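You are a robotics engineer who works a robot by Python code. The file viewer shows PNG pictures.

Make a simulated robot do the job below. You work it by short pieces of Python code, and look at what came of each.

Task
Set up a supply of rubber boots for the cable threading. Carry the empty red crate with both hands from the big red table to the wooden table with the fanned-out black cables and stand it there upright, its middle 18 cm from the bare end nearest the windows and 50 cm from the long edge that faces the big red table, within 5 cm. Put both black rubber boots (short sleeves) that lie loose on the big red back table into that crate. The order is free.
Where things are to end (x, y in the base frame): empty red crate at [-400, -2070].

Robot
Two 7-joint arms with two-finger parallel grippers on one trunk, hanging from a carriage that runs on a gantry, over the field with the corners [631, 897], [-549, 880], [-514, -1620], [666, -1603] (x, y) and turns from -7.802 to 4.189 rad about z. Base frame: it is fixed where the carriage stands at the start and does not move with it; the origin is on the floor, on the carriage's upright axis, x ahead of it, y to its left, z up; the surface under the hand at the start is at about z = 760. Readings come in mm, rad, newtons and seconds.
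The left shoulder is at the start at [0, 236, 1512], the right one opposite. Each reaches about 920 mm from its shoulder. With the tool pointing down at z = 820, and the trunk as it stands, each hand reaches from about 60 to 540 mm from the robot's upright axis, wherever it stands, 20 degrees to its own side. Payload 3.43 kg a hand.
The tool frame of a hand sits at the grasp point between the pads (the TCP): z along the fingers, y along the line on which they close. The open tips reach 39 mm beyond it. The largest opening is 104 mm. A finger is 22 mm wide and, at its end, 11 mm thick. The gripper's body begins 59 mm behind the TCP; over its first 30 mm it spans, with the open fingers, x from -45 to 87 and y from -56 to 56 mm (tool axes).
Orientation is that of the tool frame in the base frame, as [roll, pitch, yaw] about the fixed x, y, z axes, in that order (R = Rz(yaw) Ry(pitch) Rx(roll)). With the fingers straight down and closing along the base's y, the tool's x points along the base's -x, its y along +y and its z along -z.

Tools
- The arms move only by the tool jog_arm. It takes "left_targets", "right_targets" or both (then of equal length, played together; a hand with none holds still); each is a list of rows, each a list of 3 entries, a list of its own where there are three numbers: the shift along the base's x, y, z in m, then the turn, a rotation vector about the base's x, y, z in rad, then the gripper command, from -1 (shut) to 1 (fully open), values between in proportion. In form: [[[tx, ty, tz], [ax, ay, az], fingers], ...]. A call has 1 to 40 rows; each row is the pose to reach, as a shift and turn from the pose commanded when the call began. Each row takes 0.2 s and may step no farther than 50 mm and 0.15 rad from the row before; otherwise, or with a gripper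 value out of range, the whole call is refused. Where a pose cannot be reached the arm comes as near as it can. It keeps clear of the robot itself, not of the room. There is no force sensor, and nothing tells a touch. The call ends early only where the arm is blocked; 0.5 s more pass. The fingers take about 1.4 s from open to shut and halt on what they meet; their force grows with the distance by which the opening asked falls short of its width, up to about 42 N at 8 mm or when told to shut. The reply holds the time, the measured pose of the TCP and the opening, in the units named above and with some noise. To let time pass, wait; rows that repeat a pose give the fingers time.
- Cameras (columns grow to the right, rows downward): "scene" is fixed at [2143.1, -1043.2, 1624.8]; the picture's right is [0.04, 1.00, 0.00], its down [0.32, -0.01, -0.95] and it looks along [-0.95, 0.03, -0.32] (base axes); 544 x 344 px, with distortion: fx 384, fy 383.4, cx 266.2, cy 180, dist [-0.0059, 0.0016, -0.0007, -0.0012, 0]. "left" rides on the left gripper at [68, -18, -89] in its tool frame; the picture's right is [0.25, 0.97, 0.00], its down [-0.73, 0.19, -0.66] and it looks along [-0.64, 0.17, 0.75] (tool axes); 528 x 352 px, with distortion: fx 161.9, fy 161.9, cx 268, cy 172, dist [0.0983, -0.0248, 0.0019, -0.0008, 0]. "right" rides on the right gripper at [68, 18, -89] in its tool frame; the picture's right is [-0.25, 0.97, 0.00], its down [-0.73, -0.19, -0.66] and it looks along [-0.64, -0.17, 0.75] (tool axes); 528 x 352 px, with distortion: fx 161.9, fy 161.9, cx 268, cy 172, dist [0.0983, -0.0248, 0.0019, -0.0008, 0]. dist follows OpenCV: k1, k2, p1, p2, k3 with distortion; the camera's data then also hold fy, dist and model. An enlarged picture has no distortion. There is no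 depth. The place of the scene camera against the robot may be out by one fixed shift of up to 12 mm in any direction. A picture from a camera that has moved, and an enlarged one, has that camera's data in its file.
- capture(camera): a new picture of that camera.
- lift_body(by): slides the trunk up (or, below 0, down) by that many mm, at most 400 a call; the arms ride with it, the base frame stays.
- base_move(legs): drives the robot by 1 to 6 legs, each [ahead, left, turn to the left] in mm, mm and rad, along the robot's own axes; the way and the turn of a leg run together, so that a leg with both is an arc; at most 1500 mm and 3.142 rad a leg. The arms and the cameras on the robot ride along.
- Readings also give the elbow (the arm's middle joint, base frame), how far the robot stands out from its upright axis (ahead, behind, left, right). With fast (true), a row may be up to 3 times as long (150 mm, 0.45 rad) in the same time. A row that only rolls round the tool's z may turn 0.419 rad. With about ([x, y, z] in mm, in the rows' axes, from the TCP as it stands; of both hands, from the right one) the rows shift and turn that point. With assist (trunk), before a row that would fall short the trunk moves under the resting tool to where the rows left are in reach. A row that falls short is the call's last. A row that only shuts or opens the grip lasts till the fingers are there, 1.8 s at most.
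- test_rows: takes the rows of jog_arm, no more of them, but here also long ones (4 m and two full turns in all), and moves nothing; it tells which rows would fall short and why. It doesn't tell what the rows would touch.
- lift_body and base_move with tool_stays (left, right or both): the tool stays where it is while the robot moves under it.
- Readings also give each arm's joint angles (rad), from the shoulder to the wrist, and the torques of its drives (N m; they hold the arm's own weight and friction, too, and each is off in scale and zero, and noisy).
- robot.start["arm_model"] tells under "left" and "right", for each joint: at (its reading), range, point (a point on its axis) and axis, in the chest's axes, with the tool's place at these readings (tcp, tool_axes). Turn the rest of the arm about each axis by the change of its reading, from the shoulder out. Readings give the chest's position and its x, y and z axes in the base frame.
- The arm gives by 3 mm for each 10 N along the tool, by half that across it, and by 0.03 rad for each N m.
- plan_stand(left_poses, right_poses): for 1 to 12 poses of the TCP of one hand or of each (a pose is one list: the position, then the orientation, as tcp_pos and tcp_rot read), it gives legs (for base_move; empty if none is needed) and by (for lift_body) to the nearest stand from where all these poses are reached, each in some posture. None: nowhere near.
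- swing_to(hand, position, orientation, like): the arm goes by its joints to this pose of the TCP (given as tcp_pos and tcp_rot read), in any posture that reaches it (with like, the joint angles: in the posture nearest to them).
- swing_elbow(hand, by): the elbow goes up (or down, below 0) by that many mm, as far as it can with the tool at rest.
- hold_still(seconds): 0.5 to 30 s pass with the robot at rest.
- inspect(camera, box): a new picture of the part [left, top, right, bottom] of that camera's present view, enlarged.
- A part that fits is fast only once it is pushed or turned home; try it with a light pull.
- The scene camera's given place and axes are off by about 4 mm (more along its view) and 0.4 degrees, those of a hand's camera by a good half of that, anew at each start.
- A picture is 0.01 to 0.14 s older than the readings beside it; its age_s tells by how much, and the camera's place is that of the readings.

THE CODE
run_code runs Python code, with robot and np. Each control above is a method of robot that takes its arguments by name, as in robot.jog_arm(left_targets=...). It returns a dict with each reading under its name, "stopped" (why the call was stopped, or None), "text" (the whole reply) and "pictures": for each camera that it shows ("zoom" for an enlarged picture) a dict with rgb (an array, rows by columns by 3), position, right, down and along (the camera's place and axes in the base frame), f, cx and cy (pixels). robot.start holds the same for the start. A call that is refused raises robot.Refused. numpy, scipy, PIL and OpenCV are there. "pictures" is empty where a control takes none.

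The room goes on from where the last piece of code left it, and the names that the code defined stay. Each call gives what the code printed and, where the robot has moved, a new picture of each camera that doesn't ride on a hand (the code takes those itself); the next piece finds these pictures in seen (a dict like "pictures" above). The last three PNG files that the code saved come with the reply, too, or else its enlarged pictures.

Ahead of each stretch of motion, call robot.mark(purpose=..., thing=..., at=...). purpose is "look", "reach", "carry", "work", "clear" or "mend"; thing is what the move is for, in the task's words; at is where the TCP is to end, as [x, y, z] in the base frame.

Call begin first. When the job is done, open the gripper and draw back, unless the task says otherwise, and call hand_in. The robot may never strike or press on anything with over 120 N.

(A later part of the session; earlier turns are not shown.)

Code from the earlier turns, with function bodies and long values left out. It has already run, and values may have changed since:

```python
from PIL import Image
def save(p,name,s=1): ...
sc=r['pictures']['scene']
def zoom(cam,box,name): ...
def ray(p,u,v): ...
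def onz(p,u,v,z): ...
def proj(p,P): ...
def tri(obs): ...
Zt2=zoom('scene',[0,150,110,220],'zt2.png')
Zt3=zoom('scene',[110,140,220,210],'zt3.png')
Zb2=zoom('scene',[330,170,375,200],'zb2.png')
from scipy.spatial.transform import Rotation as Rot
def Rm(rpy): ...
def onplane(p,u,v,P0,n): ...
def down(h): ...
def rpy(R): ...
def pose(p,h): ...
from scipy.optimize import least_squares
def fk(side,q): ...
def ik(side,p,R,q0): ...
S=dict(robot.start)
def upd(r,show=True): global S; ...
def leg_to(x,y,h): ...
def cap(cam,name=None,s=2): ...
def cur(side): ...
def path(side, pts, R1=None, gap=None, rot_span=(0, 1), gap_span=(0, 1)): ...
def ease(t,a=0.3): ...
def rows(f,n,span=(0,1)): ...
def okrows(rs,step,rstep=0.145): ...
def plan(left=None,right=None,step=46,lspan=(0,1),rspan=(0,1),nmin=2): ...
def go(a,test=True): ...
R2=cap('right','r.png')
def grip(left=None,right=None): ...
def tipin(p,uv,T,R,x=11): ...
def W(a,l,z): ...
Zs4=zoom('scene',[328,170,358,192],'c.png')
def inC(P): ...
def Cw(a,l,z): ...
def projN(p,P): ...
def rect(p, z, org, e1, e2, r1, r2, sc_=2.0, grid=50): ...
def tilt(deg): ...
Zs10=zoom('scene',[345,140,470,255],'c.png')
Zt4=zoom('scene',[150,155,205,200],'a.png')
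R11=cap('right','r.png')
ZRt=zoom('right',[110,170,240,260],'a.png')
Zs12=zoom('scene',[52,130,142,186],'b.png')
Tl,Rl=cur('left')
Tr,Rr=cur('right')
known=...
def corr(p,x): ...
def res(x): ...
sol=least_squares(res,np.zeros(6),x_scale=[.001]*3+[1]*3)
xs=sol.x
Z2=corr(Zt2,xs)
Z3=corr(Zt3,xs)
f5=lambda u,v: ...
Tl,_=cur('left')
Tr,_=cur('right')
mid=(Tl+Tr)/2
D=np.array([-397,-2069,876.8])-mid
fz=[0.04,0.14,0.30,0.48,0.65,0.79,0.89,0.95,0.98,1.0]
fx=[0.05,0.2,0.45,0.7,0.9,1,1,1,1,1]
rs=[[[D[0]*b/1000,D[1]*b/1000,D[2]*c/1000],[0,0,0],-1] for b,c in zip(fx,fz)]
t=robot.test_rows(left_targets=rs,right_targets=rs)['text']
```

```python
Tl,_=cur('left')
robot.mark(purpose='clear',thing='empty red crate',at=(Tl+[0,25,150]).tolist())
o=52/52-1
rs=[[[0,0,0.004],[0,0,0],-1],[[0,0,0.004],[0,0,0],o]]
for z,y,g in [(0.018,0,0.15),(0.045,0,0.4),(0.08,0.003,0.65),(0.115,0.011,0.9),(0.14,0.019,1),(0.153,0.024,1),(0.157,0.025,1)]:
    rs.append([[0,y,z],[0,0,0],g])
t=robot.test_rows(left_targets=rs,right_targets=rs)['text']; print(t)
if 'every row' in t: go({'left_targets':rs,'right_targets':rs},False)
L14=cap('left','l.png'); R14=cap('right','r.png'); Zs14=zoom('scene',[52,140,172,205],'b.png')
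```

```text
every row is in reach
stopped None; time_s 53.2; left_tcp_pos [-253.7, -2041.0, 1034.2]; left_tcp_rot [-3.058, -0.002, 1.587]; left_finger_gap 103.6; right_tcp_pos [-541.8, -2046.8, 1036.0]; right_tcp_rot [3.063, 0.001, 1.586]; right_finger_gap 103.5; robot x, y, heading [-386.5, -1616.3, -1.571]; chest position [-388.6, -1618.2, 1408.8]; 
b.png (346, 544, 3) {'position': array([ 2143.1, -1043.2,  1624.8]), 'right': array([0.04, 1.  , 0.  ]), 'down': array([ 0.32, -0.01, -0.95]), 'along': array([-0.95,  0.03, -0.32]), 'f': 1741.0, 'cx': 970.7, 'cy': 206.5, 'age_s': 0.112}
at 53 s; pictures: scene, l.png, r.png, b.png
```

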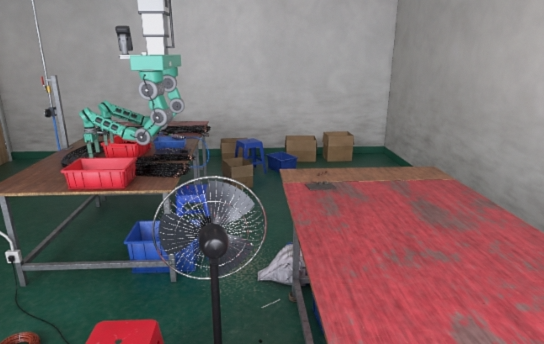

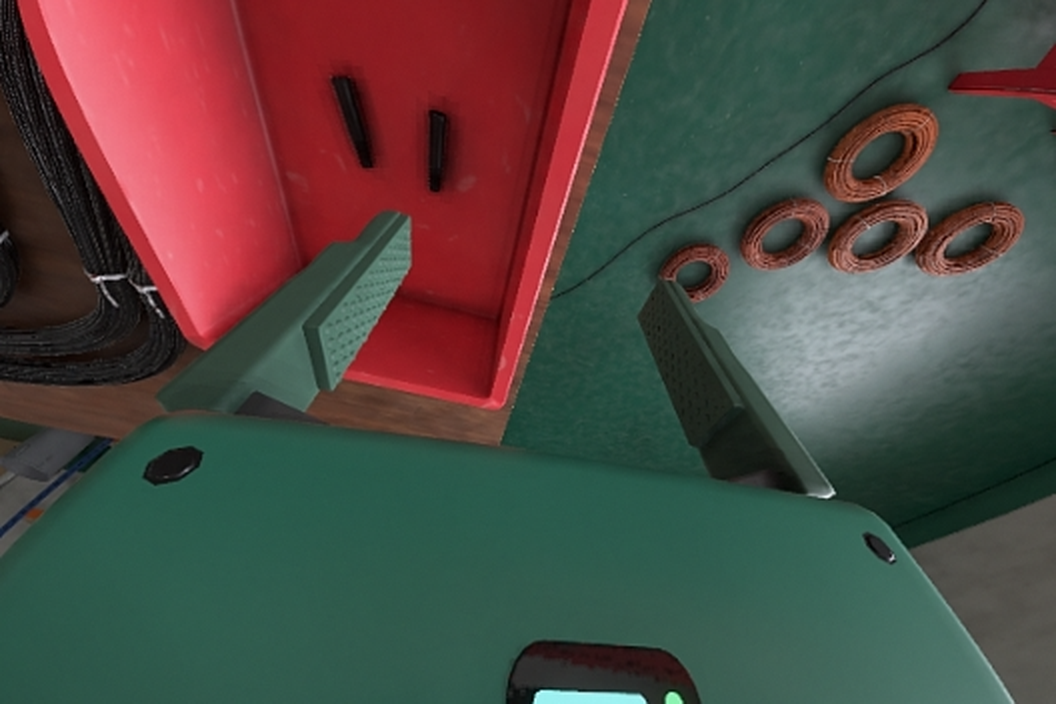

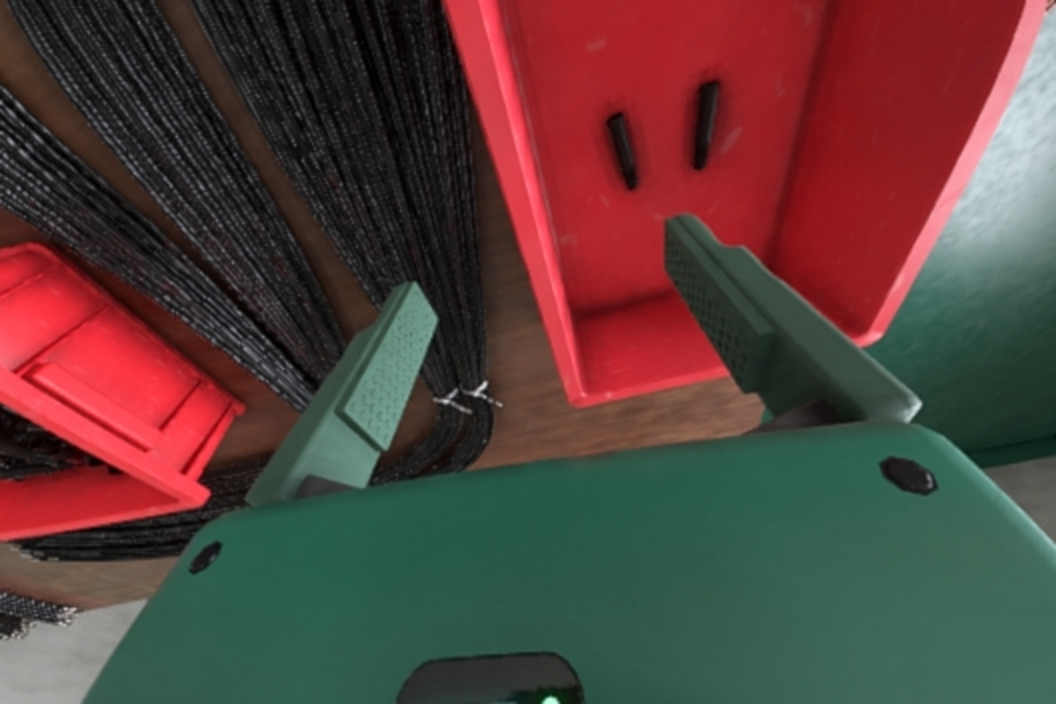

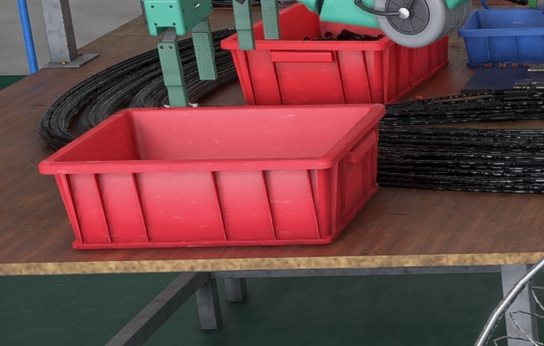

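```python
Z14=corr(Zs14,xs)
c=[onz(Z14,*uv,896) for uv in [(38,165),(330,161),(385,104),(122,108)]]; print('rim',c,'middle',np.mean(c,0))
print('rim by hand cams',onz(L14,503/2,408/2,896),onz(R14,571/2,406/2,896))
print('table end by left cam',[onz(L14,u/2,v/2,760) for u,v in [(652,0),(590,182),(503,440)]])
print('long edge',[onz(Z3,*uv,760) for uv in [(305,247),(345,185)]])
Zf=zoom('scene',[122,168,152,192],'a.png'); Zg=zoom('scene',[275,155,470,250],'b.png')
```

```text
rim [array([ -227.62, -2260.71,   896.  ]), array([ -229.02, -1857.18,   896.  ]), array([ -533.37, -1865.24,   896.  ]), array([ -527.69, -2270.29,   896.  ])] middle [ -379.43 -2063.36   896.  ]
rim by hand cams [ -242.66 -2262.52   896.  ] [ -544.15 -2271.06   896.  ]
table end by left cam [array([ -219.89, -1927.54,   760.  ]), array([ -217.98, -2050.74,   760.  ]), array([ -208.67, -2528.59,   760.  ])]
long edge [array([ -214.67, -1567.89,   760.  ]), array([ -474.76, -1560.91,   760.  ])]
a.png (346, 544, 3) {'position': array([ 2143.1, -1043.2,  1624.8]), 'right': array([0.04, 1.  , 0.  ]), 'down': array([ 0.32, -0.01, -0.95]), 'along': array([-0.95,  0.03, -0.32]), 'f': 5530.2, 'cx': 2131.5, 'cy': 172.1, 'age_s': 0.112}
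b.png (346, 544, 3) {'position': array([ 2143.1, -1043.2,  1624.8]), 'right': array([0.04, 1.  , 0.  ]), 'down': array([ 0.32, -0.01, -0.95]), 'along': array([-0.95,  0.03, -0.32]), 'f': 1067.0, 'cx': -24.7, 'cy': 109.7, 'age_s': 0.112}
at 53 s; pictures: a.png, b.png
```

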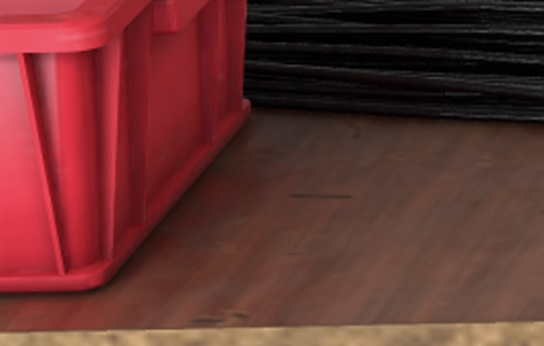

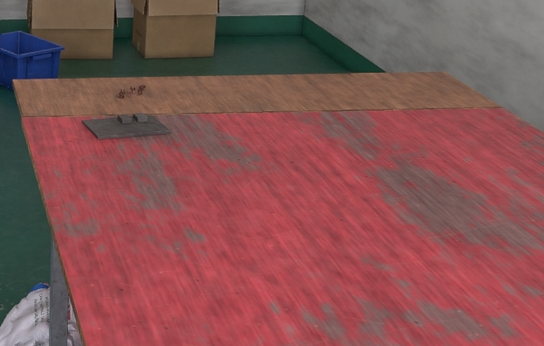

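Request:
hand_in()

```text
Handed in.
```

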